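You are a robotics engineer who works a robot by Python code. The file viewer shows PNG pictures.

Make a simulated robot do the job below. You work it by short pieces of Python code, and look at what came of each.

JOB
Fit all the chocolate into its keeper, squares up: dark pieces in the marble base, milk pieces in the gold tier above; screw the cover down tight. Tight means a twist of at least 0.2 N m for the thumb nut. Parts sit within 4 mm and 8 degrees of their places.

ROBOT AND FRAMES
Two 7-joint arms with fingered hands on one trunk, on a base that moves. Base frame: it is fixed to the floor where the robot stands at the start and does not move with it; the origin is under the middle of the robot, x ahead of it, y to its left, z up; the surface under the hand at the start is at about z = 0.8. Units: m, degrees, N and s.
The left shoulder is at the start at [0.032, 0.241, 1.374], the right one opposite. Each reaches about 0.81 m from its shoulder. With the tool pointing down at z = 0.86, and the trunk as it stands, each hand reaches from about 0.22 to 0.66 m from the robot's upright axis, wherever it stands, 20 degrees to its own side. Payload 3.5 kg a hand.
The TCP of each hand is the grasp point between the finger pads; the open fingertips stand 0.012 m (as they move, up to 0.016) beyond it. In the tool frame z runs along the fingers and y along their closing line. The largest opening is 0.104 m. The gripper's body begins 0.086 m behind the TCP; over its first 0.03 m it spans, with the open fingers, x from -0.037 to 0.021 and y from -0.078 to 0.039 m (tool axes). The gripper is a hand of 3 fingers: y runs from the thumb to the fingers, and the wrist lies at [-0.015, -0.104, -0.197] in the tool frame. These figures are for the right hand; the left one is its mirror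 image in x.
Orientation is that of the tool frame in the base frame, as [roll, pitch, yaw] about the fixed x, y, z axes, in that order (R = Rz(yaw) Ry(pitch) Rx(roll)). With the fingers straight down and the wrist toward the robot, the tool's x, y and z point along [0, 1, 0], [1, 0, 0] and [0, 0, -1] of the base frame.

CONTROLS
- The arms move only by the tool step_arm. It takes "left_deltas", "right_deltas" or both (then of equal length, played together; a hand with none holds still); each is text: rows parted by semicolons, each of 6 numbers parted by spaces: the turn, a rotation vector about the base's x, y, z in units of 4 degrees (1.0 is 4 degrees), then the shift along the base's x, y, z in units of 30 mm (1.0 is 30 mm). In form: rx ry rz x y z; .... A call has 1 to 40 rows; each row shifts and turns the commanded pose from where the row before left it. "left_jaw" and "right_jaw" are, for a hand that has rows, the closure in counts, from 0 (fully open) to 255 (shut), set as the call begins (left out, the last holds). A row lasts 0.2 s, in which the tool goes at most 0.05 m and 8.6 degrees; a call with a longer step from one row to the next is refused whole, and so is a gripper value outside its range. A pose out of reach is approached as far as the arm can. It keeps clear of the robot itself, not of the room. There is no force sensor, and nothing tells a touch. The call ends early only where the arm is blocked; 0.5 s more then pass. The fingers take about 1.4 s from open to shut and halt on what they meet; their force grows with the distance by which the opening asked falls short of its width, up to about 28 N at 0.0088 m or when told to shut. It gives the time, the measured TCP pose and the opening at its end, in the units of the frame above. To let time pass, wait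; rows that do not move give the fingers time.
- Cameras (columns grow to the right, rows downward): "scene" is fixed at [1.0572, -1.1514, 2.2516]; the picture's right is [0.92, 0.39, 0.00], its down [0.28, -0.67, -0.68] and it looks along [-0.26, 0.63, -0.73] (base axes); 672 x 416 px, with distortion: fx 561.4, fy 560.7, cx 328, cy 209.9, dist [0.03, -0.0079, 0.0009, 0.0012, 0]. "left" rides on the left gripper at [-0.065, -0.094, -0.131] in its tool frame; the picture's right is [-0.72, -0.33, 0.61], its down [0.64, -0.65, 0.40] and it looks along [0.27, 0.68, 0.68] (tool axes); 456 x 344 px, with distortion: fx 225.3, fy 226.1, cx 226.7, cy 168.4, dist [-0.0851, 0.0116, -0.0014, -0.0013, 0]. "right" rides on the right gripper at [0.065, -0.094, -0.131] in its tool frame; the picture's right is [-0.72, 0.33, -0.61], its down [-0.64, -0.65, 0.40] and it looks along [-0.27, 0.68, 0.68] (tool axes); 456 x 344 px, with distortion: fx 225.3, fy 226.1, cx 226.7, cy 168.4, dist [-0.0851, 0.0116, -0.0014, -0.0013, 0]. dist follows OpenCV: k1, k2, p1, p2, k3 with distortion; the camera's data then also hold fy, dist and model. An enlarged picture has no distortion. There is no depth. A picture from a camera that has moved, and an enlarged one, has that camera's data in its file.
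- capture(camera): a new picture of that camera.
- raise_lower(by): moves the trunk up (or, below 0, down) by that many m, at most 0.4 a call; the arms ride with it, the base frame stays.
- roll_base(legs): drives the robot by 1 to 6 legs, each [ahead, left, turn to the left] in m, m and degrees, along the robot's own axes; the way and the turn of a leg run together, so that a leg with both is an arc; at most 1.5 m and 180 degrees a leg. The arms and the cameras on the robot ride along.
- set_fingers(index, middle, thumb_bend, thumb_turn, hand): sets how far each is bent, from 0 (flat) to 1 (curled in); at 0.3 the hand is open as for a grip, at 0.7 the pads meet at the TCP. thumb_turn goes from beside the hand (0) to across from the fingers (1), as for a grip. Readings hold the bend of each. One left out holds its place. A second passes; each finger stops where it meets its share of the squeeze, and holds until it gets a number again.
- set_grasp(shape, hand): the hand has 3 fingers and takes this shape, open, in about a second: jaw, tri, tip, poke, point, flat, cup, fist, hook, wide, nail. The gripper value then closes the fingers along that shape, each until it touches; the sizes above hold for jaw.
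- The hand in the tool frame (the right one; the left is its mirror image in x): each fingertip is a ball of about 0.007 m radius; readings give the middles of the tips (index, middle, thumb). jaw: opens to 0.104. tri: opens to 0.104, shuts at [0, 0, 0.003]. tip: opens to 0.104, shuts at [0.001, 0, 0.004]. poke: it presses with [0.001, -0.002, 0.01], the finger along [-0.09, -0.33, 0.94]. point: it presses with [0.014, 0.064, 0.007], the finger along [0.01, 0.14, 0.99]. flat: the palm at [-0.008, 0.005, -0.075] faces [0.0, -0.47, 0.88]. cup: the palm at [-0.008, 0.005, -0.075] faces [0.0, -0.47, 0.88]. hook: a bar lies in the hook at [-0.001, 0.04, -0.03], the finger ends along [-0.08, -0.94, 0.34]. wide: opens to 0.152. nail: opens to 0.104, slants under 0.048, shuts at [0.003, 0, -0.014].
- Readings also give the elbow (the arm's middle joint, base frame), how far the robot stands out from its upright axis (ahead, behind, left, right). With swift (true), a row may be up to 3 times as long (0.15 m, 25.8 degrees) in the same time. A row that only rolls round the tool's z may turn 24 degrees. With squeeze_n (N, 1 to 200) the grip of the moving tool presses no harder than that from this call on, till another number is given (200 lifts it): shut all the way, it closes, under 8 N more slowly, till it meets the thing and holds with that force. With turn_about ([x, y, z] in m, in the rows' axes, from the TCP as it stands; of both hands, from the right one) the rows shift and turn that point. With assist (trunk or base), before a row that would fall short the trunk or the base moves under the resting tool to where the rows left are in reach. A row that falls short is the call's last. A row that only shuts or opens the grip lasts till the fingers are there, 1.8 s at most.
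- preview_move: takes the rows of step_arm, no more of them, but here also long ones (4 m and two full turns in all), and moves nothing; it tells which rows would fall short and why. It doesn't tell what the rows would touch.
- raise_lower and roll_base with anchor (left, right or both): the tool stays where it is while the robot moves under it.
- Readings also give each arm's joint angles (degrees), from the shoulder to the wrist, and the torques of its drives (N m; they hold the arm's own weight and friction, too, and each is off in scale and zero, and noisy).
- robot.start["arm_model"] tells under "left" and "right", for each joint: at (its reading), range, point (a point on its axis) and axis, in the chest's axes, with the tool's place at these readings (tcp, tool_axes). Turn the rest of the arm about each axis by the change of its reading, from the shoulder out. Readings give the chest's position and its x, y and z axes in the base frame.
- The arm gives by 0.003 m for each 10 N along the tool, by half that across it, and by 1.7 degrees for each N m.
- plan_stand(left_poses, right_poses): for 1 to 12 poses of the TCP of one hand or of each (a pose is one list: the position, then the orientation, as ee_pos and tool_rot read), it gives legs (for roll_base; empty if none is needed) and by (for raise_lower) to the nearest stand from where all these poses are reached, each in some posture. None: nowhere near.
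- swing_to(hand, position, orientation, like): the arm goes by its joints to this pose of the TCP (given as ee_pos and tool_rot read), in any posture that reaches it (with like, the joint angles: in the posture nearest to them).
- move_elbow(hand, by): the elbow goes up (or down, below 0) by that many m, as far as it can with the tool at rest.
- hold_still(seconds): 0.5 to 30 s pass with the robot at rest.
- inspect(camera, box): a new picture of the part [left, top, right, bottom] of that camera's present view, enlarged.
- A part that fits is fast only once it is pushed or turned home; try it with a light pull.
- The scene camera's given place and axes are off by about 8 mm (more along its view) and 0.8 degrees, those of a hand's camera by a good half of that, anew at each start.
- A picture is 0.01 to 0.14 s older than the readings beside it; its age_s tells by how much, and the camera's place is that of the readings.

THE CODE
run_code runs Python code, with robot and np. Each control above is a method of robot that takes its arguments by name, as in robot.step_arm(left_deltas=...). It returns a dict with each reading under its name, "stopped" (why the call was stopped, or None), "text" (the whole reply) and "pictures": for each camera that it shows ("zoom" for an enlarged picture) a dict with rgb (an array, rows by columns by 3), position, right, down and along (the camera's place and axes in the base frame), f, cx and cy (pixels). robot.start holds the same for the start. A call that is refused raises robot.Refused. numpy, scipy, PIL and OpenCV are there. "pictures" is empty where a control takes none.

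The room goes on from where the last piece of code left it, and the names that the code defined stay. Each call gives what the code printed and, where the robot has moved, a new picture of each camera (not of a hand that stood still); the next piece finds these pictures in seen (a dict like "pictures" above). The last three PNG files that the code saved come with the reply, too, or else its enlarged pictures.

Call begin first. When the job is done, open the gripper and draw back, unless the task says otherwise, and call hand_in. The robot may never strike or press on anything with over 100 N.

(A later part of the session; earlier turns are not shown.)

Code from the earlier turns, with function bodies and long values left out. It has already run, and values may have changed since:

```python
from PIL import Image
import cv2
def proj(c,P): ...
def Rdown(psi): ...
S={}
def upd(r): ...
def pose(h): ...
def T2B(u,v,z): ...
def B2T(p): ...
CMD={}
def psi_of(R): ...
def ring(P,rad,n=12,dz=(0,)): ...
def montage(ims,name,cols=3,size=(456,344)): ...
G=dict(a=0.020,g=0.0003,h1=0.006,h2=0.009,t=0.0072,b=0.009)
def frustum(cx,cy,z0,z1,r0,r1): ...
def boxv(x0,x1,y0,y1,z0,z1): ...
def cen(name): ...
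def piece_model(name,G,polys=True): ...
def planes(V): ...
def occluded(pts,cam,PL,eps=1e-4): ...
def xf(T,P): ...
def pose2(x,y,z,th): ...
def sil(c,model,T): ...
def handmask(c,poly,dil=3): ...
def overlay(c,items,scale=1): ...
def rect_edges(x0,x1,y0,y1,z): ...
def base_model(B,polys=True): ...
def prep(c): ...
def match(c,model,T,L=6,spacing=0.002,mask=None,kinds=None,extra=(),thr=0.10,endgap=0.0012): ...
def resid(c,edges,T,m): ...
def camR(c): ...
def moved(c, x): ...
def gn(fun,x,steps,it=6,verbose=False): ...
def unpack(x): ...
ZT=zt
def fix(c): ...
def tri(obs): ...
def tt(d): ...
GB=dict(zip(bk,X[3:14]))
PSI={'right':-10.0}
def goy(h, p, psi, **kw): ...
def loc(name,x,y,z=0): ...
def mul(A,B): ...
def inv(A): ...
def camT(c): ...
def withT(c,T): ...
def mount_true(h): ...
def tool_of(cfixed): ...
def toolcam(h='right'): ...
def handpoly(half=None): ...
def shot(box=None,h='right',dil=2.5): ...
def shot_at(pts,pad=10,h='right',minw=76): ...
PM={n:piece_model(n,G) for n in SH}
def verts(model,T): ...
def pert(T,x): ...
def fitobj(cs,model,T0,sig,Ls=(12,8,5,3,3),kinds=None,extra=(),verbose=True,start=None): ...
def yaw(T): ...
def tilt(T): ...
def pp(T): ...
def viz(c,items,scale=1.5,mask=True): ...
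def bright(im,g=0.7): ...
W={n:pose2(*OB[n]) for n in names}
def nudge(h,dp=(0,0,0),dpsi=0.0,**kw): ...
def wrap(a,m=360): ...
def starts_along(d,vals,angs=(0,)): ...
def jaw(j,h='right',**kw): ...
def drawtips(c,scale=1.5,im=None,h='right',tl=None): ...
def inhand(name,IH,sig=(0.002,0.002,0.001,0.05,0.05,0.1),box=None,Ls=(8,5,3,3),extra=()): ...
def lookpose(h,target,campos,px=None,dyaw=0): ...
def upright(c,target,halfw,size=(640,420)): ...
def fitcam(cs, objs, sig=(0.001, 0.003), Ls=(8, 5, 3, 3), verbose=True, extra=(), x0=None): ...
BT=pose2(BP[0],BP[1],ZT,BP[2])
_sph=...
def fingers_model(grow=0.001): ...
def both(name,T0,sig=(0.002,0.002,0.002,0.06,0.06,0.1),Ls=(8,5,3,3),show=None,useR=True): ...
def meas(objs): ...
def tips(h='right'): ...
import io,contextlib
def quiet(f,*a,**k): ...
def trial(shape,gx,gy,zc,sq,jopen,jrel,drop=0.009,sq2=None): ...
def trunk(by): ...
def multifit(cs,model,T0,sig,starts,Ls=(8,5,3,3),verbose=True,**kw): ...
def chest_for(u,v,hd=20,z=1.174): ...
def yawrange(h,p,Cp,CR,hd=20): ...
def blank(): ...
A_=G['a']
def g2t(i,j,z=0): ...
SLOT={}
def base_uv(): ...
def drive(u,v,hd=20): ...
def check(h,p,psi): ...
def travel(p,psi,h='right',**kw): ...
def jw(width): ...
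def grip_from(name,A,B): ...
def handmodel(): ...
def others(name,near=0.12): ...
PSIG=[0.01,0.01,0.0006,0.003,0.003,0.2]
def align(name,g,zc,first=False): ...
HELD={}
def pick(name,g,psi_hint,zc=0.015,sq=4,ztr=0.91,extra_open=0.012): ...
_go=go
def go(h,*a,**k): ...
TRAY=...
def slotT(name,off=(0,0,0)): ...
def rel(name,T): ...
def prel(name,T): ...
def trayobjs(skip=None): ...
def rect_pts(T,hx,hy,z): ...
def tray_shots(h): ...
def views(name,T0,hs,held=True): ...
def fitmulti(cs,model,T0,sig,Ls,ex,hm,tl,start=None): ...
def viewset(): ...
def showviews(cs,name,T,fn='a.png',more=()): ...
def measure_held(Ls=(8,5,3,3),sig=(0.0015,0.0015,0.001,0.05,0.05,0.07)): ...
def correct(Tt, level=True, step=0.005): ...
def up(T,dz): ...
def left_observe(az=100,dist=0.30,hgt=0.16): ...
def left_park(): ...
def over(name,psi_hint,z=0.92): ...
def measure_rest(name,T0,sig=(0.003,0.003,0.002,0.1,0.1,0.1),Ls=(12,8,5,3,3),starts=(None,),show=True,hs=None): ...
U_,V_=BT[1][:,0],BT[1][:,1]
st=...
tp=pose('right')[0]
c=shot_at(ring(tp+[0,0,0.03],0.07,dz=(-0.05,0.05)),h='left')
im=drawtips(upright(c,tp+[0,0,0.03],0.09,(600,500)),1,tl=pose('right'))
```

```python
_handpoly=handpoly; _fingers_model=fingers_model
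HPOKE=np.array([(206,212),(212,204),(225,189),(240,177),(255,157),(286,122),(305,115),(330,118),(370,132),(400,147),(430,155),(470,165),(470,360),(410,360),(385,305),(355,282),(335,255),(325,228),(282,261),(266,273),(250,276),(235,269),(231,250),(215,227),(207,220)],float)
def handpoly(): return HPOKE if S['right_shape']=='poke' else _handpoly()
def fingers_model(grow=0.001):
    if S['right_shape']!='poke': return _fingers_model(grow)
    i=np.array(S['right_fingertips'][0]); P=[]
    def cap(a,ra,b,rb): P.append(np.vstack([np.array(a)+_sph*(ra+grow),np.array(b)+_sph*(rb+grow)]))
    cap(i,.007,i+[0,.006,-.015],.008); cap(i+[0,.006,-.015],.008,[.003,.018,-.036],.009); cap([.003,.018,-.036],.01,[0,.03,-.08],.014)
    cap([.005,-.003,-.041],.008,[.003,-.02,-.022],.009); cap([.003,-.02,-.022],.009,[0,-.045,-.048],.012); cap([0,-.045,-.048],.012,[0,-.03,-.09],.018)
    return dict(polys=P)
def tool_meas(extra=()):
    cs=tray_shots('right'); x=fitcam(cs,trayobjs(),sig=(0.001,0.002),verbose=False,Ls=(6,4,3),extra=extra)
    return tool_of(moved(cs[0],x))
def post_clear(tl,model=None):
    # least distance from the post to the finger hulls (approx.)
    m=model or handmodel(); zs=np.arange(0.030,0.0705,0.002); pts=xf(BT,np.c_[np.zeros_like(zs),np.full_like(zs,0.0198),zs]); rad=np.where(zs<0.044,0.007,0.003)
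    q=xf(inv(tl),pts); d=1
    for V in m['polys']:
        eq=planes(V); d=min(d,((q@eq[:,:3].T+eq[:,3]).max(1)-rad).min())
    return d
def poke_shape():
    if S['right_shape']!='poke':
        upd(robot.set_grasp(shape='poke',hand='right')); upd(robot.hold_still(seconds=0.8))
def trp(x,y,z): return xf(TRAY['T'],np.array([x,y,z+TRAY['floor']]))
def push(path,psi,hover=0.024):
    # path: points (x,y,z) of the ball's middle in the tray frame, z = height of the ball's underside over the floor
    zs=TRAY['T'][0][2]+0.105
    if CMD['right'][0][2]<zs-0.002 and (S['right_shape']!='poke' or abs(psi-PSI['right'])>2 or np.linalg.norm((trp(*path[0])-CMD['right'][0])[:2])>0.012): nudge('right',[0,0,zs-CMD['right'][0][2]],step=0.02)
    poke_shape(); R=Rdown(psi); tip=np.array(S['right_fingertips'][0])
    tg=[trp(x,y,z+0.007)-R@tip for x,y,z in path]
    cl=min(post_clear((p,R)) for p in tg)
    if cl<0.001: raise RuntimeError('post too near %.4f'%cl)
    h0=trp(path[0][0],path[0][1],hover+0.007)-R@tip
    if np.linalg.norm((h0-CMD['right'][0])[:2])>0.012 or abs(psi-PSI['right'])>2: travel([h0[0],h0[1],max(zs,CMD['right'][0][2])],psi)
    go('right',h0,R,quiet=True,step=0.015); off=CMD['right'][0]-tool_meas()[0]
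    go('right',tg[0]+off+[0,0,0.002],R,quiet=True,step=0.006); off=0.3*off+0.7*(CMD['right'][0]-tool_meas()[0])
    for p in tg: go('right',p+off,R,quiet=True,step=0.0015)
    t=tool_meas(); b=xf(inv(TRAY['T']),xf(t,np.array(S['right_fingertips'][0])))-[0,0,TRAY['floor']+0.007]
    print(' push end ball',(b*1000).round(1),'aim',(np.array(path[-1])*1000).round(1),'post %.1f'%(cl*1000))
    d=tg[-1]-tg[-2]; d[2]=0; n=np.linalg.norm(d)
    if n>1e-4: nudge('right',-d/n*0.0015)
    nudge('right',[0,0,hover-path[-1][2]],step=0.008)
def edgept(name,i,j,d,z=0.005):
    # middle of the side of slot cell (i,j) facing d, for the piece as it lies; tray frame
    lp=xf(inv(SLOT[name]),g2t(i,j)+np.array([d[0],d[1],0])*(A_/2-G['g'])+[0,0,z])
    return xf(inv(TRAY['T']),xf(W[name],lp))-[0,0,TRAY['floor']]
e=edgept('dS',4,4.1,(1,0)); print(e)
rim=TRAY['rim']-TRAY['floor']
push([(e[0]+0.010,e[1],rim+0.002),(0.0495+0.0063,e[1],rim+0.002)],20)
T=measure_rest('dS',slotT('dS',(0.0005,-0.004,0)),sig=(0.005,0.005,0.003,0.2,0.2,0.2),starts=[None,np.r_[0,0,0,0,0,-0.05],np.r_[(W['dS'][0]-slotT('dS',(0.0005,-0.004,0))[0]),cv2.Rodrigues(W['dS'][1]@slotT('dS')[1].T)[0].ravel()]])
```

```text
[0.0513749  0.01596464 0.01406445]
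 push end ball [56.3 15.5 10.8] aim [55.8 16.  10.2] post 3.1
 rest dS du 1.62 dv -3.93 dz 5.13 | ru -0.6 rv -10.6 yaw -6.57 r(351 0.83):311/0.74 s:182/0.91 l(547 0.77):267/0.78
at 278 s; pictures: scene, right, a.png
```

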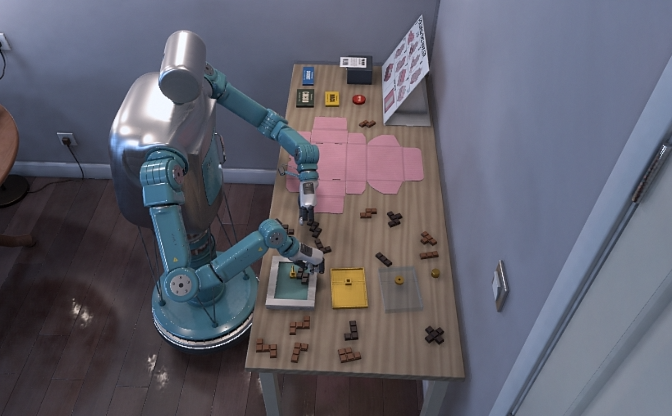

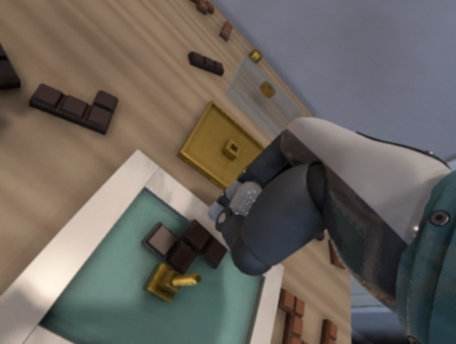

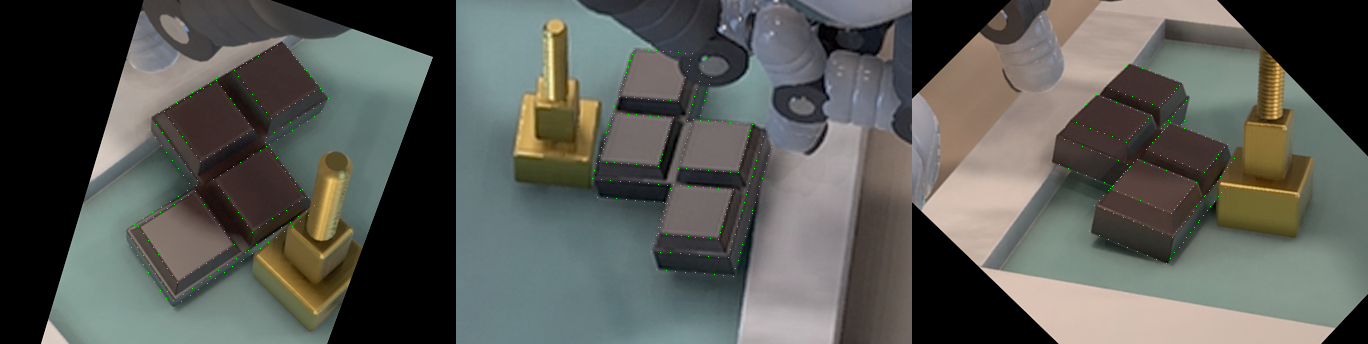

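```python
e=edgept('dS',3,5.15,(1,0)); print(e)
def remeasure(name,offs=((0,0,0),),**kw):
    T0=slotT(name); Tw=W[name]
    st=[np.r_[Tw[0]-T0[0],cv2.Rodrigues(Tw[1]@T0[1].T)[0].ravel()]]
    for o in offs:
        t=slotT(name,o); st.append(np.r_[t[0]-T0[0],0,0,np.radians(o[2])])
    return measure_rest(name,T0,sig=(0.005,0.005,0.003,0.2,0.2,0.2),starts=st[::-1],**kw)
push([(e[0]+0.009,e[1]+0.001,0.003),(0.0295+0.0068,e[1]+0.001,0.003)],-10)
T=remeasure('dS',[(0,-0.004,0)])
```

```text
[0.03285615 0.03898058 0.00999007]
 push end ball [36.5 40.3  3.8] aim [36.3 40.   3. ] post 18.6
 rest dS du -0.66 dv -3.11 dz 1.67 | ru 0.3 rv 0.2 yaw -0.75 r(340 0.91):117/0.61 s:202/0.78 l(450 0.78):216/0.70
at 286 s; pictures: scene, right, a.png
```

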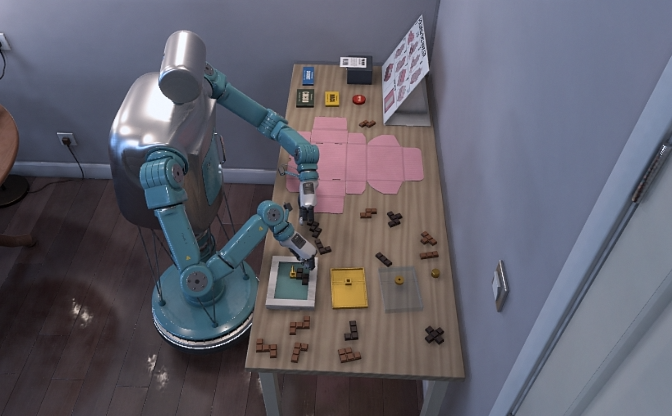

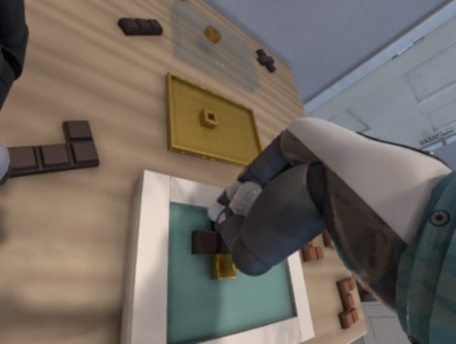

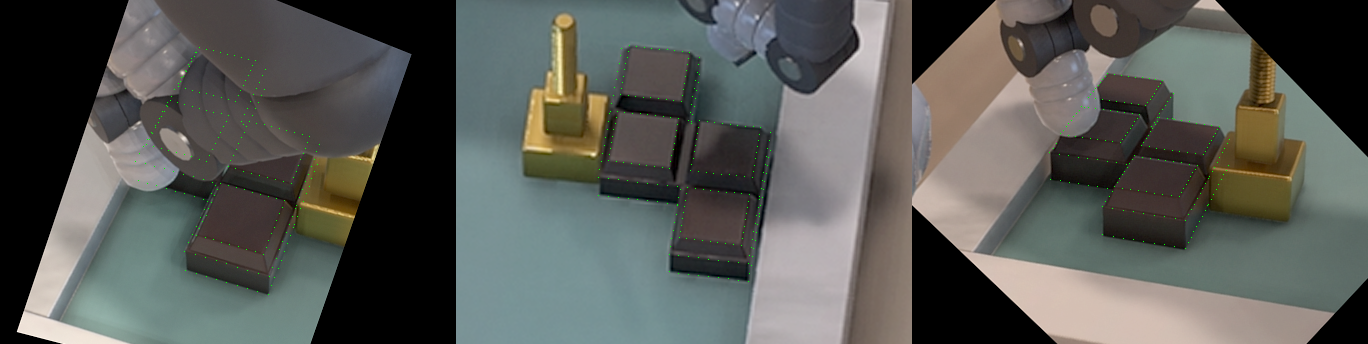

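```python
nudge('right',[0,0,0.06],step=0.02); left_park()
GB['F']=0.0187; BM=base_model(GB); TRAY.update(model=BM,floor=GB['F'],placed=['dS'])
gL=dict(mid=loc('dL',1,0),dpsi=90,w=0.0175)
def putback(z=0.0):
    name=HELD['name']; IH,c,T=quiet(inhand,name,HELD['IH']); 
    nudge('right',[0,0,ZT+z-T[0][2]],step=0.005); jaw(jw(HELD['g']['w']+0.009))
    T=mul(pose('right'),IH); W[name]=pose2(T[0][0],T[0][1],ZT,yaw(T)); HELD.clear(); nudge('right',[0,0,0.03],step=0.01)
def holdtest(n=4):
    t0=S['clock']; name=HELD['name']
    for i in range(n):
        nudge('right',[0.02,0,0],15); nudge('right',[-0.02,0,0],-15); upd(robot.hold_still(seconds=4))
        IH,c,T=quiet(inhand,name,HELD['IH']); HELD['IH']=IH
        print('   t %.0f'%(S['clock']-t0),(IH[0]*1000).round(1),'yaw %.1f tilt %.1f q %.2f'%(yaw(IH),180-tilt(IH),fitobj.q),'w',S['right_width'])
        if fitobj.q<0.5: return False
    return True
for zc,sq in ((0.0128,4),(0.015,2),(0.015,4)):
    print(zc,sq); quiet(pick,'dL',gL,40,zc=zc,sq=sq,ztr=0.822); print('  ',(HELD['IH'][0]*1000).round(1))
    ok=holdtest()
    if not ok: break
    putback()
```

```text
left err mm [ 1.3  1.5 -3.9] deg [-0.1  0.2  0.1] q [44.7, 65.4, -16.9, 141.2, 69.5, -90.3, 37.5] w 0.0
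0.0128 4
   [-4.   4.1 13.8]
right err mm [ 0.7  1.4 -5.3] deg [ 0.22 -0.02 -0.23] q [40.9, 37.9, -39.4, 102.4, 48.8, -65.7, 0.9] w 0.0146
right err mm [ 1.6  3.2 -2.2] deg [ 0.29  0.13 -0.03] q [35.7, 36.0, -38.3, 111.3, 33.0, -72.0, 21.7] w 0.013
   t 7 [-4.1  3.5 13.6] yaw -178.8 tilt 6.5 q 0.83 w 0.013
   t 13 [-3.7  4.4 13.8] yaw 179.5 tilt 5.5 q 0.83 w 0.0136
   t 19 [-3.9  3.7 14.6] yaw -178.4 tilt 4.2 q 0.83 w 0.011
   t 25 [-3.9  3.8 14.6] yaw -179.3 tilt 3.8 q 0.83 w 0.0136
0.015 2
Traceback (most recent call last):
  File "code47", line 18, in <module>
    print(zc,sq); quiet(pick,'dL',gL,40,zc=zc,sq=sq,ztr=0.822); print('  ',(HELD['IH'][0]*1000).round(1))
                  ~~~~~^^^^^^^^^^^^^^^^^^^^^^^^^^^^^^^^^^^^^^^
  File "code34", line 4, in quiet
    with contextlib.redirect_stdout(io.StringIO()): return f(*a,**k)
                                                           ~^^^^^^^^
  File "code39", line 69, in pick
    if fitobj.q<0.55: raise RuntimeError('hold unsure')
                      ^^^^^^^^^^^^^^^^^^^^^^^^^^^^^^^^^
RuntimeError: hold unsure
at 338 s; pictures: scene, right, left, a.png
```

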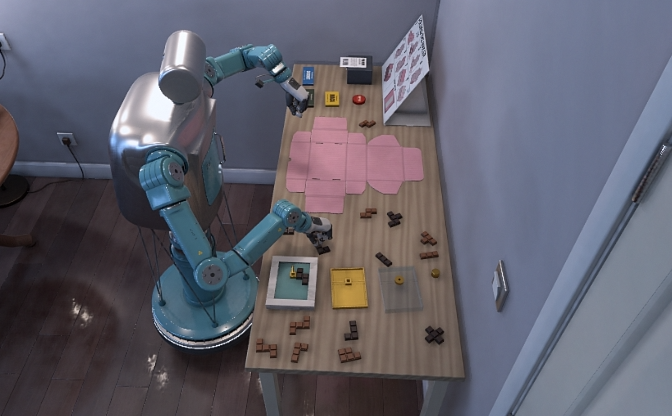

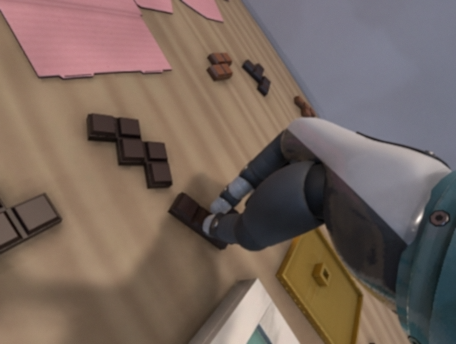

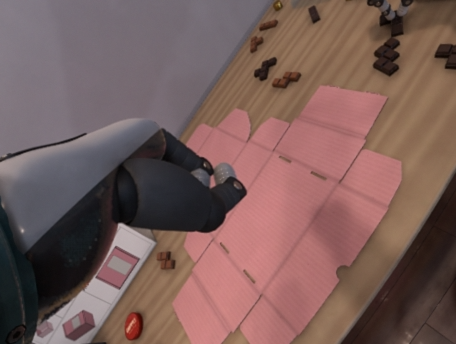

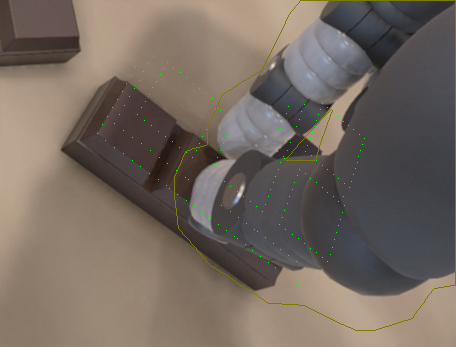

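```python
jaw(180,squeeze_n=200); HELD.clear()
W['dL']=pose2(W['dL'][0][0],W['dL'][0][1],ZT,yaw(W['dL']))
nudge('right',[0,0,0.03]); travel(T2B(0.50,-0.25,0.88),20)
tp=CMD['right'][0]; cp=tp+T2B(0,0.30,0.035)
p,R=lookpose('left',tp,cp,px=(275,115)); print(p); go('left',p+[0,0,0.04],R,quiet=True); go('left',p,R,quiet=True)
ims=[]
for sh,ws in (('jaw',(0.019,0.039,0.059)),('tip',(0.019,0.039,0.059)),('nail',(0.019,0.039,0.059))):
    upd(robot.set_grasp(shape=sh,hand='right'))
    for w in ws[::-1]:
        jaw(jw(w)); upd(robot.hold_still(seconds=0.7)); tl=pose('right')
        c=shot_at(ring(tl[0]+[0,0,0.01],0.05,dz=(-0.03,0.03)),0,h='left'); v=upright(c,tl[0]+[0,0,0.012],0.057,(456,280))
        im=drawtips(v,1,tl=tl); cv2.putText(im,'%s %d'%(sh,w*1000),(5,270),0,0.6,(0,255,0),1); ims.append(im); print(sh,w,tips())
montage(ims,'a.png',3,(456,280))
```

```text
right err mm [ 1.2  2.2 -4.3] deg [ 0.07 -0.07  0.3 ] q [39.9, 37.5, -37.9, 115.3, 36.3, -77.8, 23.9] w 0.0273
[0.56923864 0.10048842 0.86275676]
jaw 0.059 w 59.7 idx [ 5.8 37.1  3.7] mid [-11.1  37.    4.4] thb [  0.5 -37.9   3.2]
jaw 0.039 w 40.9 idx [ 6.4 25.7  4. ] mid [-10.6  27.1   3.8] thb [ -0.1 -28.3   3. ]
jaw 0.019 w 20.0 idx [ 6.4 17.9  4.6] mid [-11.3  17.1   4.7] thb [ -0.6 -17.8   3.4]
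tip 0.059 w 59.0 idx [ 0.  36.3  4.2] mid [ -9.3  -4.1 -47. ] thb [  0.  -38.    3.3]
tip 0.039 w 40.0 idx [ 0.5 27.   3.8] mid [ -9.3  -4.1 -47. ] thb [  0.3 -27.9   3. ]
tip 0.019 w 18.1 idx [ 0.9 17.1  3.7] mid [ -9.3  -4.1 -47. ] thb [  0.4 -17.8   2.2]
nail 0.059 w 60.2 idx [ 0.2 37.  -5.4] mid [ -9.3  -4.1 -47. ] thb [ -0.4 -37.5  -6. ]
nail 0.039 w 39.8 idx [  0.7  26.8 -14.4] mid [ -9.   -3.8 -47. ] thb [  1.8 -28.1 -14.6]
nail 0.019 w 20.4 idx [  2.5  17.5 -14. ] mid [ -8.8  -3.8 -46.5] thb [  2.  -18.  -15.3]
at 367 s; pictures: scene, right, left, a.png
```

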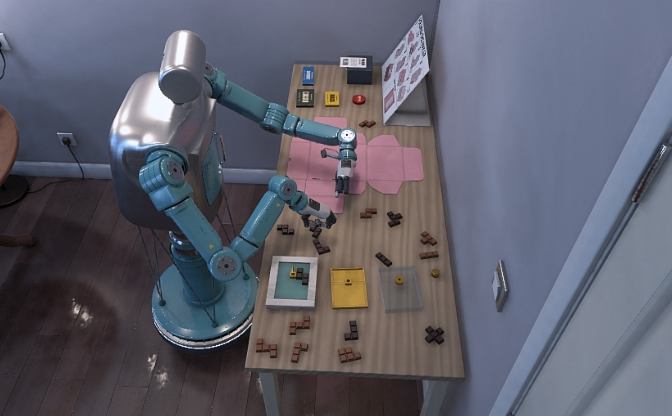

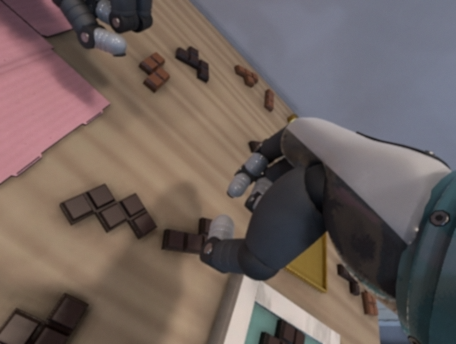

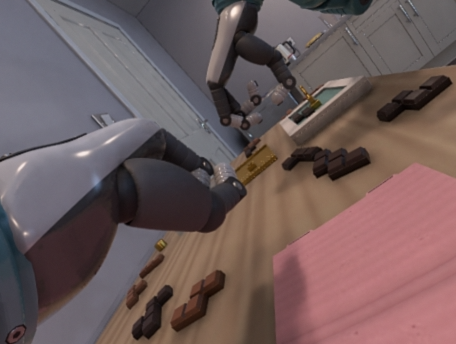

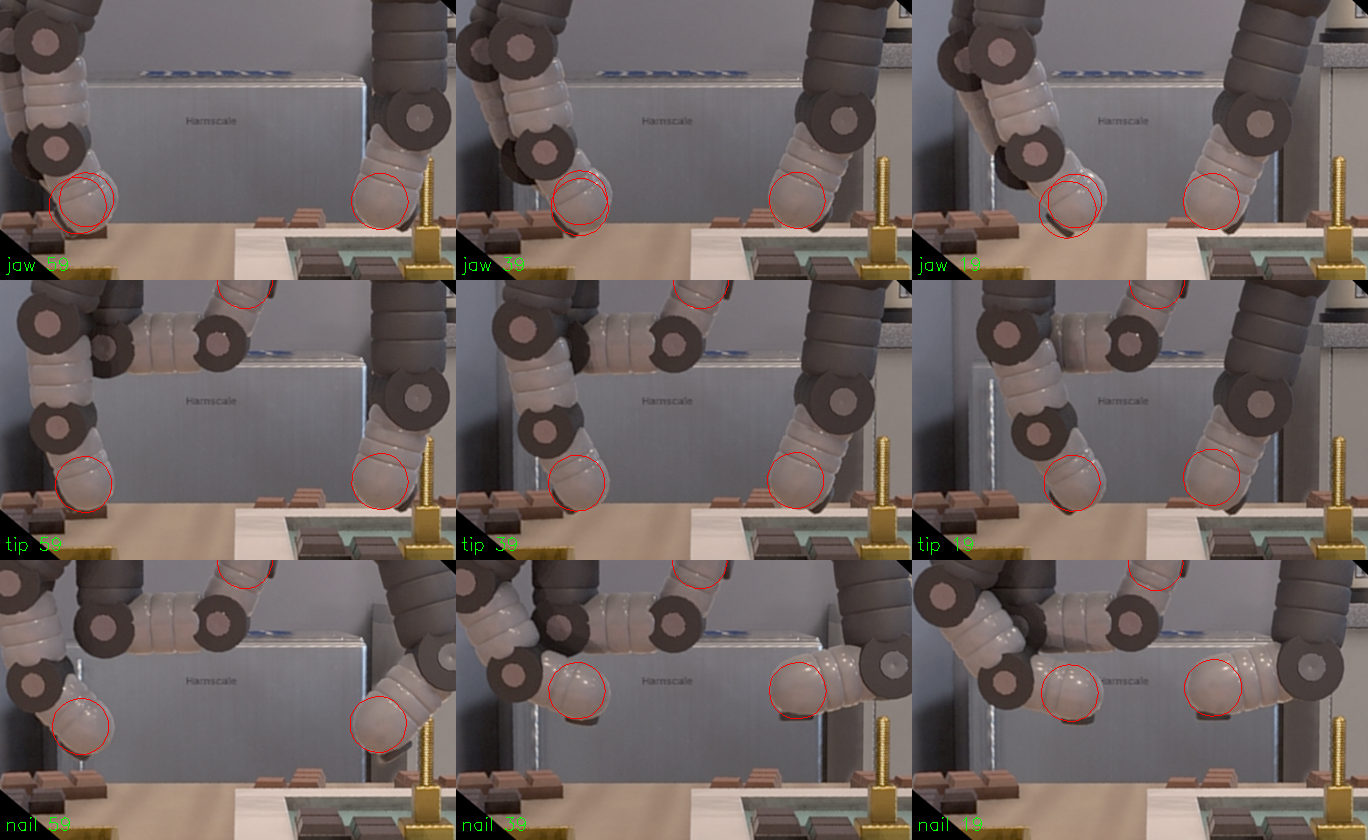

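```python
def handpoly():
    sh=S['right_shape']
    if sh=='poke': return HPOKE
    if sh!='nail': return _handpoly()
    ft=np.array(S['right_fingertips']); c=toolcam()
    di=proj(c,ft[0])-proj(c,[0.0025,0.0175,-0.014]); dt=proj(c,ft[2])-proj(c,[0.002,-0.018,-0.0153])
    P=np.array([(227,190,1,0),(231,180,1,0),(240,170,1,0),(245,158,.7,0),(258,147,.5,0),(286,122,0,0),(305,115,0,0),(330,118,0,0),(370,132,0,0),(400,147,0,0),(430,155,0,0),(470,165,0,0),(470,360,0,0),(410,360,0,0),(385,305,0,0),(355,282,0,0),(335,255,0,0),(325,228,0,0),(285,255,0,.3),(270,275,0,.5),(258,280,0,.5),(243,274,0,.6),(222,272,0,.9),(200,260,0,1),(199,250,0,1),(208,238,0,1),(212,220,0,1),(222,213,0,1),(232,219,0,1),(235,238,0,1),(245,237,0,.6),(248,215,0,.4),(245,200,0,0),(252,190,0,0),(250,183,.8,0),(240,196,1,0),(232,198,1,0)],float)
    return P[:,:2]+P[:,2:3]*di+P[:,3:4]*dt
_fm2=fingers_model
def fingers_model(grow=0.001):
    if S['right_shape']!='nail': return _fm2(grow)
    ft=np.array(S['right_fingertips']); P=[]
    def cap(a,ra,b,rb): P.append(np.vstack([np.array(a)+_sph*(ra+grow),np.array(b)+_sph*(rb+grow)]))
    i=ft[0]; j1=i+[0,.016,-.004]; j2=i+[0,.029,-.027]; cap(i,.007,j1,.0075); cap(j1,.0075,j2,.008); cap(j2,.009,[0,.035,-.08],.012)
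    t=ft[2]; j1=t+[0,-.022,-.006]; j2=t+[0,-.026,-.035]; cap(t,.007,j1,.008); cap(j1,.0085,j2,.0105); cap(j2,.012,[0,-.04,-.09],.018)
    cap([-.009,-.004,-.05],.008,[-.009,.006,-.034],.008); cap([-.009,.006,-.034],.008,[-.009,.034,-.034],.008)
    return dict(polys=P)
def side(name,T,half=0.045):
    c=shot_at(ring(T[0]+[0,0,0.01],half,dz=(-0.02,0.02)),0,h='left'); return bright(upright(c,T[0]+[0,0,0.012],half,(456,280))['rgb'])
def pick(name,g,psi_hint,zc,sq=4,ztr=0.91,extra_open=0.012,shape='tip',sideview=None):
    psi=yaw(W[name])+g['dpsi']; psi+=360*np.round((psi_hint-psi)/360)
    gp=xf(W[name],g['mid']); z0=W[name][0][2]
    if S['right_shape']!=shape: upd(robot.set_grasp(shape=shape,hand='right'))
    travel([gp[0],gp[1],max(ztr,z0+0.06)],psi,jaw=jw(g['w']+extra_open),squeeze_n=200)
    travel([gp[0],gp[1],z0+zc+0.03],psi)
    e,ea=align(name,g,zc+0.015,True); nudge('right',e,ea,step=0.01)
    e,ea=align(name,g,zc+0.002); nudge('right',e,ea,step=0.006)
    e,ea=align(name,g,zc); nudge('right',e,ea)
    if sideview is not None: sideview.append(side(name,W[name]))
    jaw(255,squeeze_n=sq); upd(robot.hold_still(seconds=1.5)); print(' ',tips())
    if sideview is not None: sideview.append(side(name,W[name]))
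    c=shot_at(verts(PM[name],W[name]),pad=14); tl=tool_of(c)
    T=multifit([c],PM[name],W[name],[0.005,0.005,0.0007,0.02,0.02,0.15],starts_along(tl[1][:,1],(-0.003,0,0.003),(-3,3)),extra=others(name),verbose=False)
    IH=mul(inv(tl),T); print('  IH',pp(IH),'q %.2f'%fitobj.q)
    nudge('right',[0,0,0.015],step=0.004)
    if sideview is not None: sideview.append(side(name,up(W[name],0.015)))
    c=shot_at(verts(PM[name],mul(pose('right'),IH)),pad=14); tl=tool_of(c)
    T=fitobj([c],PM[name],mul(tl,IH),(0.002,0.002,0.001,0.06,0.06,0.1),verbose=False); IH=mul(inv(tl),T)
    print('  IH',pp(IH),'q %.2f'%fitobj.q,tips())
    Image.fromarray(bright(viz(c,[(PM[name],T,(0,255,0))],1))).save('a.png')
    if fitobj.q<0.55: raise RuntimeError('hold unsure')
    HELD.update(name=name,IH=IH,g=g); del W[name]
    if ztr>CMD['right'][0][2]: nudge('right',[0,0,ztr-CMD['right'][0][2]],step=0.015)
tp=W['dL'][0]; cp=tp+0.27*np.array([np.cos(np.radians(125)),np.sin(np.radians(125)),0])+[0,0,0.09]
p,R=lookpose('left',tp+[0,0,0.01],cp,px=(290,115)); print(p); go('left',p+[0,0,0.02],R,quiet=True); go('left',p,R,quiet=True)
sv=[]
try: pick('dL',gL,40,zc=-0.0025,sq=5,ztr=0.80,shape='nail',sideview=sv)
finally: montage(sv,'b.png',3,(456,280))
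```

```text
[0.55427433 0.07305283 0.81552874]
 align [ -1.2  -3.9 -13.4] 1.3 q 0.86 n 183
 align [  0.2  -0.7 -12.8] -0.3 q 0.83 n 169
 align [-0.4  0.7 -0.9] 0.4 q 0.78 n 154
  w 12.9 idx [  3.9  14.5 -13.3] mid [ -8.4  -3.1 -57.3] thb [  3.  -15.7 -14.6]
  IH [-0.0041 0.0038 -0.0018] yaw 179.38 tilt 179.82 q 0.85
  IH [-0.0042 0.0037 -0.0019] yaw 179.32 tilt 178.79 q 0.84 w 12.6 idx [  2.9  13.1 -13.4] mid [ -8.4  -3.1 -57.3] thb [  3.4 -16.4 -13.9]
at 377 s; pictures: scene, right, left, a.png, b.png
```

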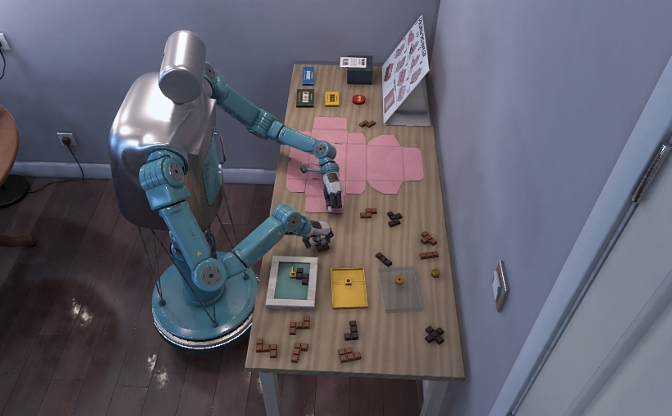

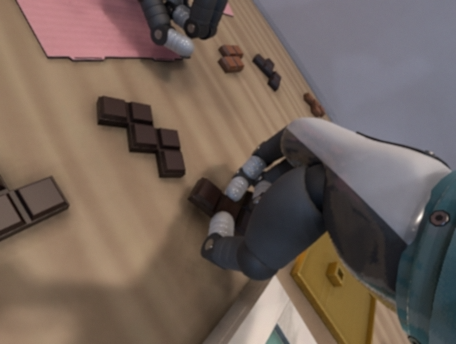

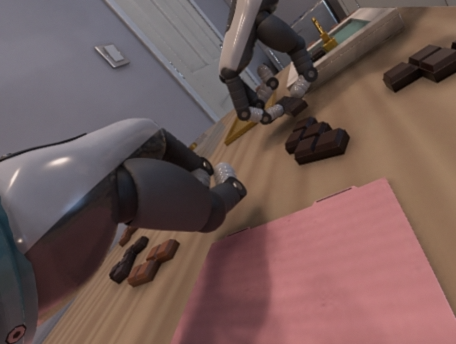

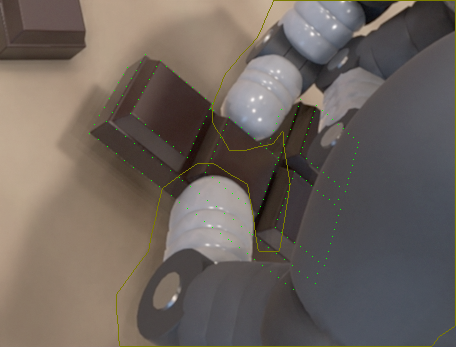

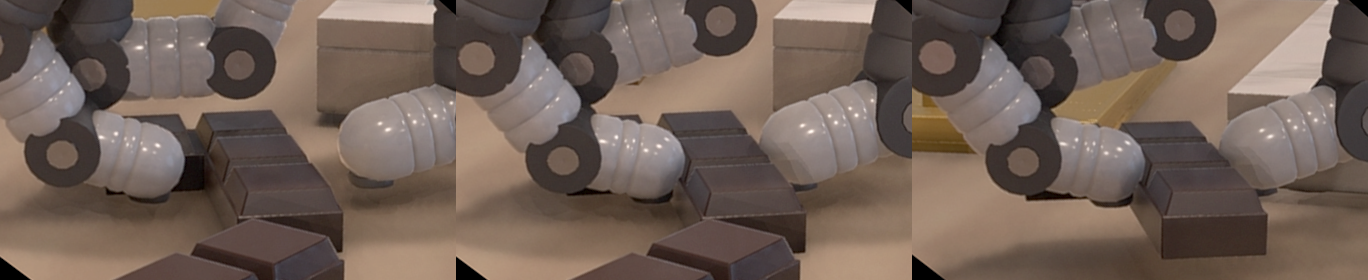

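```python
ok=holdtest(6); print(tips())
T=mul(pose('right'),HELD['IH']); montage([side('dL',T,0.03)],'a.png',1,(912,560))
```

```text
t 6 [-4.3  4.2 -1.8] yaw 178.1 tilt 1.5 q 0.84 w 0.0126
   t 12 [-4.5  3.9 -1.6] yaw 176.2 tilt 1.5 q 0.85 w 0.0121
right err mm [ 0.1  1.9 -3.6] deg [ 0.21 -0.5   0.19] q [36.0, 38.2, -40.9, 111.5, 33.6, -69.2, 22.4] w 0.0122
   t 18 [-4.3  3.8 -1.6] yaw 178.8 tilt 1.4 q 0.84 w 0.0125
   t 24 [-4.3  3.8 -1.6] yaw 178.7 tilt 1.5 q 0.87 w 0.0125
   t 30 [-4.2  3.6 -1.5] yaw 178.9 tilt 1.5 q 0.84 w 0.0125
   t 36 [-4.2  3.7 -1.5] yaw 178.7 tilt 1.7 q 0.86 w 0.0125
w 12.5 idx [  3.1  13.3 -13.6] mid [ -8.4  -3.1 -57.3] thb [  2.3 -15.9 -14.1]
at 413 s; pictures: scene, a.png
```

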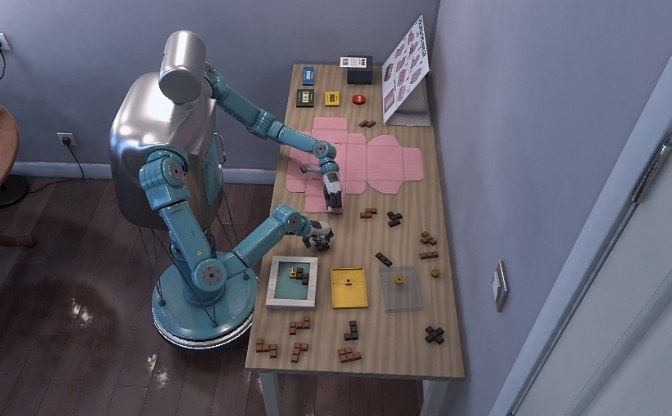

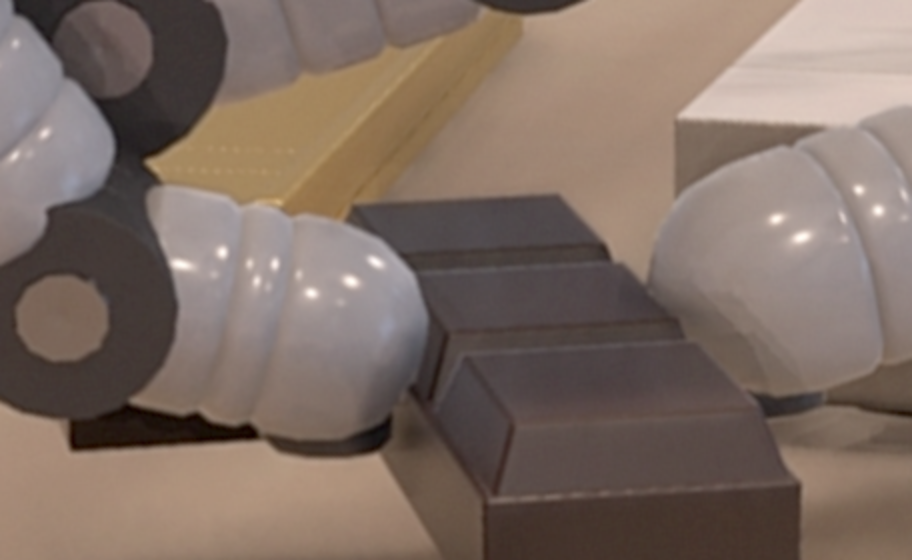

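```python
def reltest(h=0.005):
    name=HELD['name']; IH,c,T=quiet(inhand,name,HELD['IH'])
    nudge('right',[0,0,ZT+h-T[0][2]],step=0.005); IH,c,T=quiet(inhand,name,IH); z=T[0][2]-ZT
    jaw(jw(HELD['g']['w']+0.007))
    c=shot_at(verts(PM[name],T)); T2=fitobj([c],PM[name],pose2(T[0][0],T[0][1],T[0][2]-z,yaw(T)),PSIG,verbose=False)
    print('  release from %.1f'%(z*1000),((T2[0]-T[0])@tool_of(c)[1]*1000).round(2),round(yaw(T2)-yaw(T),2),'q %.2f'%fitobj.q,tips())
    W[name]=pose2(T2[0][0],T2[0][1],ZT,yaw(T2)); HELD.clear(); nudge('right',[0,0,0.03],step=0.01)
reltest()
sv=[]
try:
    pick('dL',gL,40,zc=-0.0007,sq=5,ztr=0.80,shape='nail')
    ok=holdtest(4); print(tips()); sv.append(side('dL',mul(pose('right'),HELD['IH']),0.03))
    if ok: reltest()
finally:
    if sv: montage(sv,'a.png',1,(684,420))
```

```text
release from 6.9 [0.07 0.07 6.09] -0.04 q 0.82 w 25.9 idx [  2.2  20.2 -13.8] mid [ -7.5  -3.9 -48.1] thb [  2.3 -21.  -14.5]
right err mm [ 1.2 -0.9 -4.1] deg [ 0.21  0.07 -0.12] q [38.9, 39.8, -41.6, 113.7, 36.1, -71.7, 24.3] w 0.0259
 align [ -0.7   0.6 -14.1] -0.1 q 0.86 n 196
 align [  0.3  -1.8 -10.7] 0.1 q 0.82 n 169
 align [-0.6  0.2 -1.9] 0.1 q 0.79 n 161
  w 12.3 idx [  3.   13.3 -13.2] mid [ -8.   -3.1 -57.8] thb [  2.5 -15.7 -14.5]
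  IH [-0.0045 0.0032 0.0001] yaw -179.07 tilt 179.95 q 0.84
  IH [-0.0046 0.0033 0.0002] yaw -179.88 tilt 178.32 q 0.88 w 12.1 idx [  2.9  13.2 -12. ] mid [ -8.   -3.1 -57.8] thb [  2.5 -15.7 -14.5]
   t 6 [-5.   3.2  0.1] yaw 179.6 tilt 1.0 q 0.85 w 0.0125
   t 12 [-5.   3.2  0.1] yaw 179.5 tilt 0.9 q 0.85 w 0.0125
   t 18 [-4.9  3.2  0.2] yaw 179.5 tilt 0.7 q 0.84 w 0.0125
right err mm [ 2.1  3.5 -1.2] deg [ 0.13 -0.18  0.1 ] q [43.3, 41.2, -44.6, 103.1, 51.6, -62.2, 1.3] w 0.0125
   t 24 [-4.9  3.2  0.2] yaw 179.4 tilt 0.7 q 0.85 w 0.0125
w 12.5 idx [  2.6  13.2 -12.8] mid [ -8.   -3.1 -57.8] thb [  1.8 -16.3 -14.2]
  release from 5.1 [-0.01  0.86  4.18] -0.35 q 0.85 w 26.4 idx [  1.9  19.8 -14. ] mid [ -8.6  -4.3 -49.1] thb [  1.7 -21.3 -14.6]
at 451 s; pictures: scene, right, a.png
```

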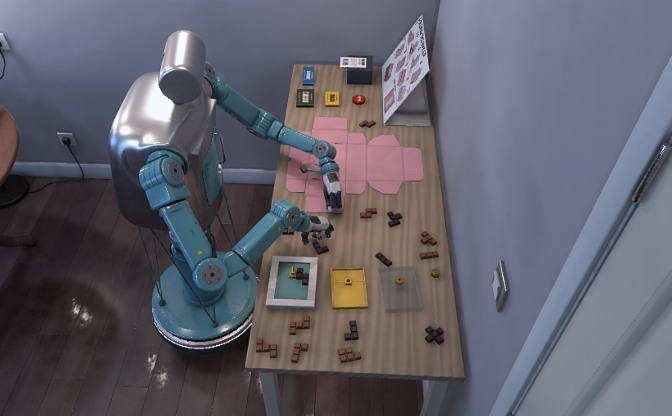

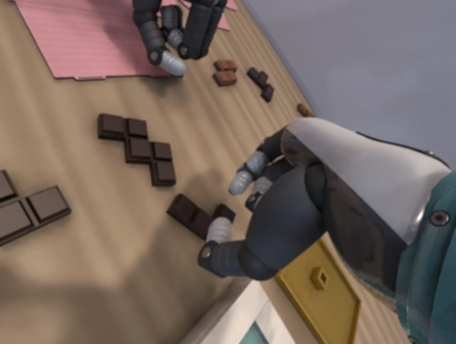

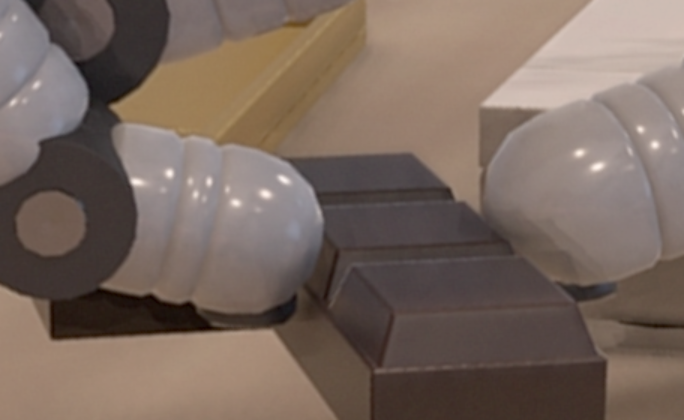

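```python
NOFF=np.array([0.0025,-0.0013,0])
def align(name,g,zc,first=False):
    c=shot_at(verts(PM[name],W[name]),pad=14 if first else 10); ex=others(name)
    if first:
        st=[np.r_[dx,dy,0,0,0,0] for dx in (-0.003,0,0.003) for dy in (-0.003,0,0.003)]
        T=multifit([c],PM[name],W[name],PSIG,st,Ls=(12,7,4),extra=ex,verbose=False)
    else: T=fitobj([c],PM[name],W[name],PSIG,extra=ex,verbose=False)
    tl=tool_of(c); e=xf(T,g['mid'])+[0,0,zc]-xf(tl,NOFF if S['right_shape']=='nail' else np.zeros(3)); ea=wrap(yaw(T)+g['dpsi']-psi_of(tl[1]))
    W[name]=pose2(T[0][0],T[0][1],W[name][0][2],yaw(T)); align.c=c; align.T=T
    print(' align',(e*1000).round(1),round(ea,1),'q %.2f n %d'%(fitobj.q,fitobj.n))
    if fitobj.q<0.45: raise RuntimeError('poor fit')
    return e,ea
_go0=_go
def go(h,*a,**k):
    with contextlib.redirect_stdout(io.StringIO()) as f: r=_go0(h,*a,**k)
    pm=pose(h)[0]; e=np.linalg.norm(pm-CMD[h][0])
    if e>0.007 or not k.get('quiet'): print(f.getvalue().strip())
    e=B2T(S[h+'_elbow'])
    if e[0]>0.27 and e[2]<0.945: print('ELBOW LOW',h,e.round(3))
    return r
def npick(name,g,psi_hint,zc=-0.001,ztr=0.885,sq=5,**k): pick(name,g,psi_hint,zc=zc,sq=sq,ztr=ztr,shape='nail',**k)
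def plan_place(name,g,psi_hint):
    Tt=slotT(name); psi=yaw(Tt)+g['dpsi']; psi+=360*np.round((psi_hint-psi)/360); R=Rdown(psi)
    return (xf(Tt,g['mid'])-R@NOFF,R),psi
left_park(); nudge('right',[0,0,0.92-CMD['right'][0][2]]); travel(T2B(0.52,-0.38,0.92),20)
drive(0.04,-0.27)
g=grip_from('dJ',(3,5.22),(3,6.78)); print(g)
npick('dJ',g,28)
tl,psi=plan_place('dJ',g,110); print('post clearance',post_clear(tl),check('right',[tl[0][0],tl[0][1],0.885],psi))
```

```text
drive None [ 0.038 -0.271 19.6  ]
{'mid': array([0.0049899, 0.0049899, 0.       ]), 'dpsi': np.float64(1.2768390491197046e-14), 'w': np.float64(0.017136996903175633)}
 align [  3.9  -0.1 -14.1] 0.0 q 0.98 n 143
 align [ -1.3  -0.7 -12.7] -0.1 q 0.93 n 142
 align [-1.3 -0.6 -2.8] 0.1 q 0.93 n 143
  w 12.7 idx [  2.9  14.5 -12.7] mid [ -8.4  -3.1 -56.1] thb [  2.4 -15.7 -15.3]
  IH [-0.0030 -0.0062 -0.0002] yaw 89.99 tilt 179.92 q 0.92
  IH [-0.0031 -0.0062 0.0001] yaw 90.12 tilt 178.88 q 0.90 w 12.8 idx [  3.5  12.7 -13.3] mid [ -8.4  -3.1 -56.1] thb [  2.9 -15.9 -13. ]
post clearance 0.0026541082083450128 every row is in reach
right fingertips at the last pose, as now bent (base frame): [[0.539, -0.172, 0.898], [0.556, -0.182, 0.941], [0.549, -0.199, 0.899]]
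at 469 s; pictures: scene, right, left, a.png
```

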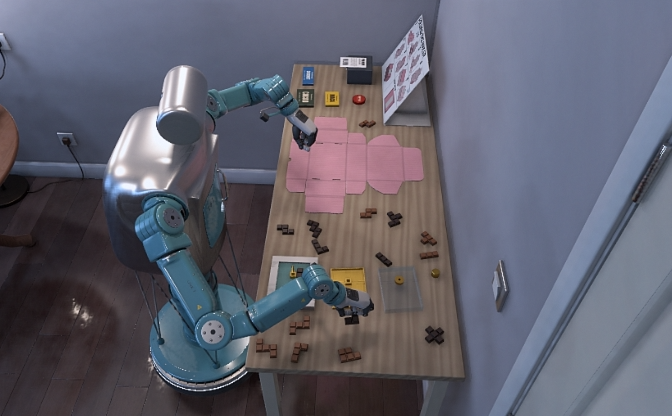

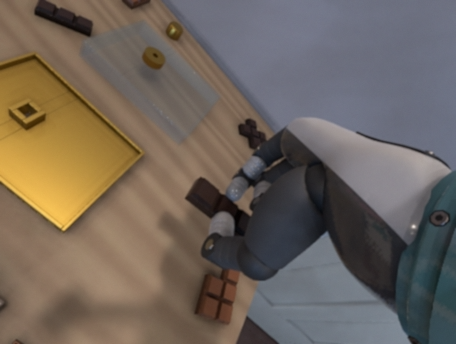

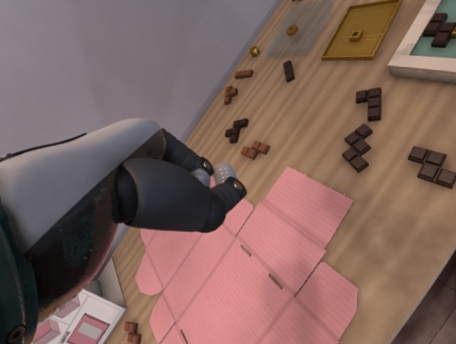

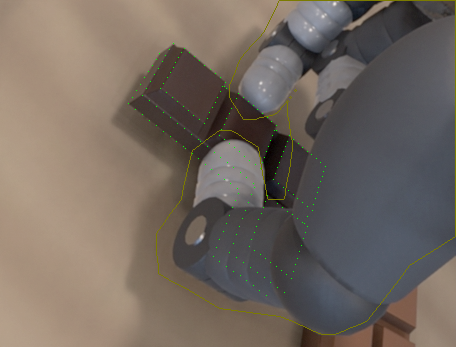

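```python
over('dJ',110,z=0.885); left_observe(az=100,dist=0.31,hgt=0.17)
def floorz(): return TRAY['T'][0][2]+TRAY['floor']
nudge('right',[0,0,floorz()+0.022-CMD['right'][0][2]],step=0.008)
T=measure_held()
correct(up(slotT('dJ'),0.015)); T=measure_held(); showviews(HELD['cs'],'dJ',T); print(S['right_elbow'],post_clear(HELD['tl']))
```

```text
held du 1.37 dv 0.26 dz 22.11 | ru 1.0 rv -1.2 yaw -0.08  tcp-floor 22.3 r(331 0.81):117/0.94 s:16/0.62 l(440 0.83):127/0.72
 held du 0.17 dv -0.19 dz 15.17 | ru -0.2 rv -0.2 yaw 0.02  tcp-floor 15.2 r(288 0.79):117/0.97 s:16/0.88 l(515 0.75):124/0.79
[0.499, -0.529, 0.9792] 0.0041196029666241704
at 477 s; pictures: scene, right, left, a.png
```

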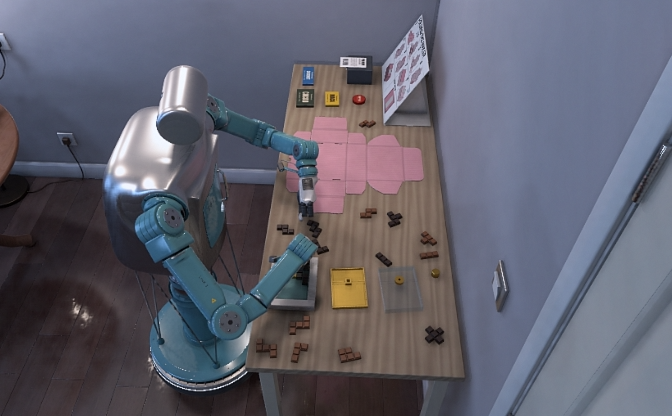

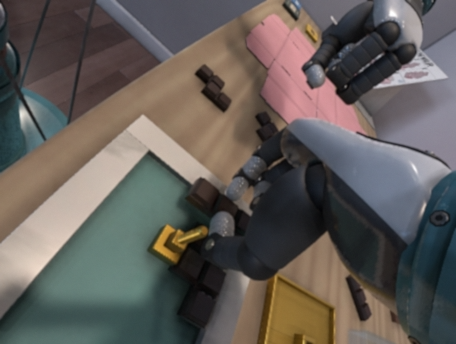

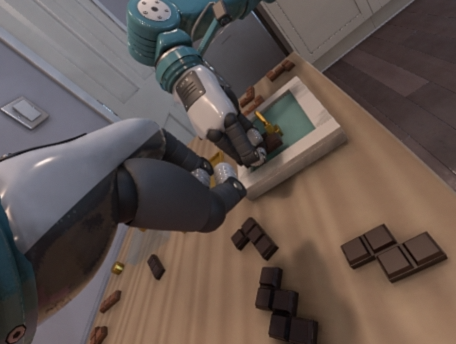

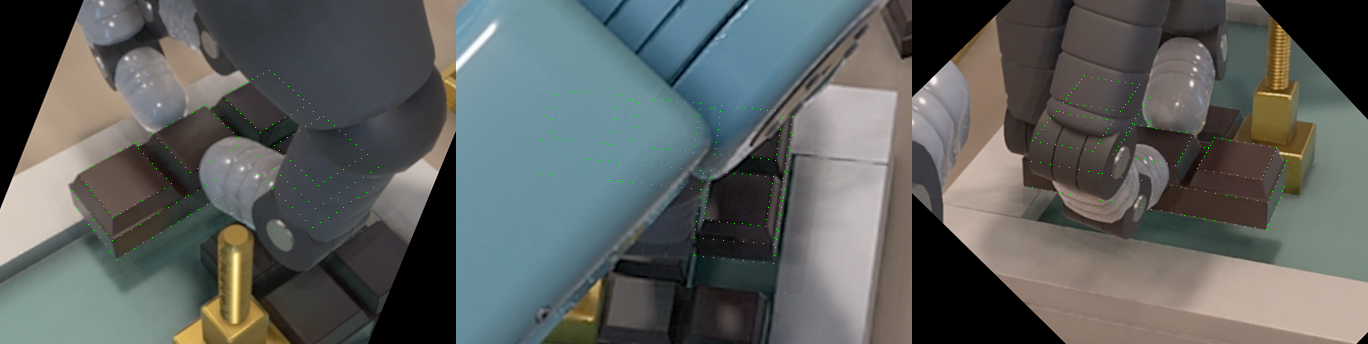

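```python
def nail_h():
    f=np.array(S['right_fingertips']); return HELD['IH'][0][2]-max(f[0][2],f[2][2])-0.0083
def servo(name,off,z,tol=0.35,tries=3,level=True):
    for i in range(tries):
        correct(up(slotT(name,off),z),level=level,step=0.002); T=measure_held(Ls=(5,3,3)); r=rel(name,T)
        if np.hypot(r[0]-off[0]*1000,r[1]-off[1]*1000)<tol and abs(r[5]-off[2])<0.7 and abs(r[2]-z*1000)<1.0: return True
    return False
def release(name,off=(0,0,0),lift=0.04):
    T=HELD['T']; jaw(jw(HELD['g']['w']+0.007)); HELD.clear()
    nudge('right',[0,0,0.01],step=0.005); nudge('right',[0,0,lift-0.01],step=0.015)
    W[name]=T; TRAY['placed'].append(name)
    return remeasure(name,[off])
print('nail over bottom',nail_h())
off=(0,-0.0001,0)
servo('dJ',off,0.009)
servo('dJ',off,0.006,tol=0.5,tries=2,level=False)
T=release('dJ')
```

```text
nail over bottom 0.0047454330308568
 held du -0.67 dv -0.18 dz 7.95 | ru -0.2 rv -0.3 yaw -0.02  tcp-floor 8.1 r(257 0.78):117/0.92 s:15/1.00 l(535 0.71):121/0.80
 held du -0.07 dv -0.04 dz 9.35 | ru 0.2 rv 0.4 yaw -0.12  tcp-floor 9.5 r(266 0.78):117/0.94 s:10/0.70 l(545 0.70):124/0.77
 held du 0.16 dv -0.10 dz 5.94 | ru 0.2 rv 0.2 yaw -0.24  tcp-floor 6.2 r(255 0.79):117/0.93 s:9/0.33 l(542 0.69):124/0.81
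 rest dJ du -1.01 dv -0.45 dz 0.01 | ru -0.4 rv 0.2 yaw 0.75 r(408 0.77):176/0.79 s:69/0.61 l(772 0.80):217/0.85
at 483 s; pictures: scene, right, a.png
```

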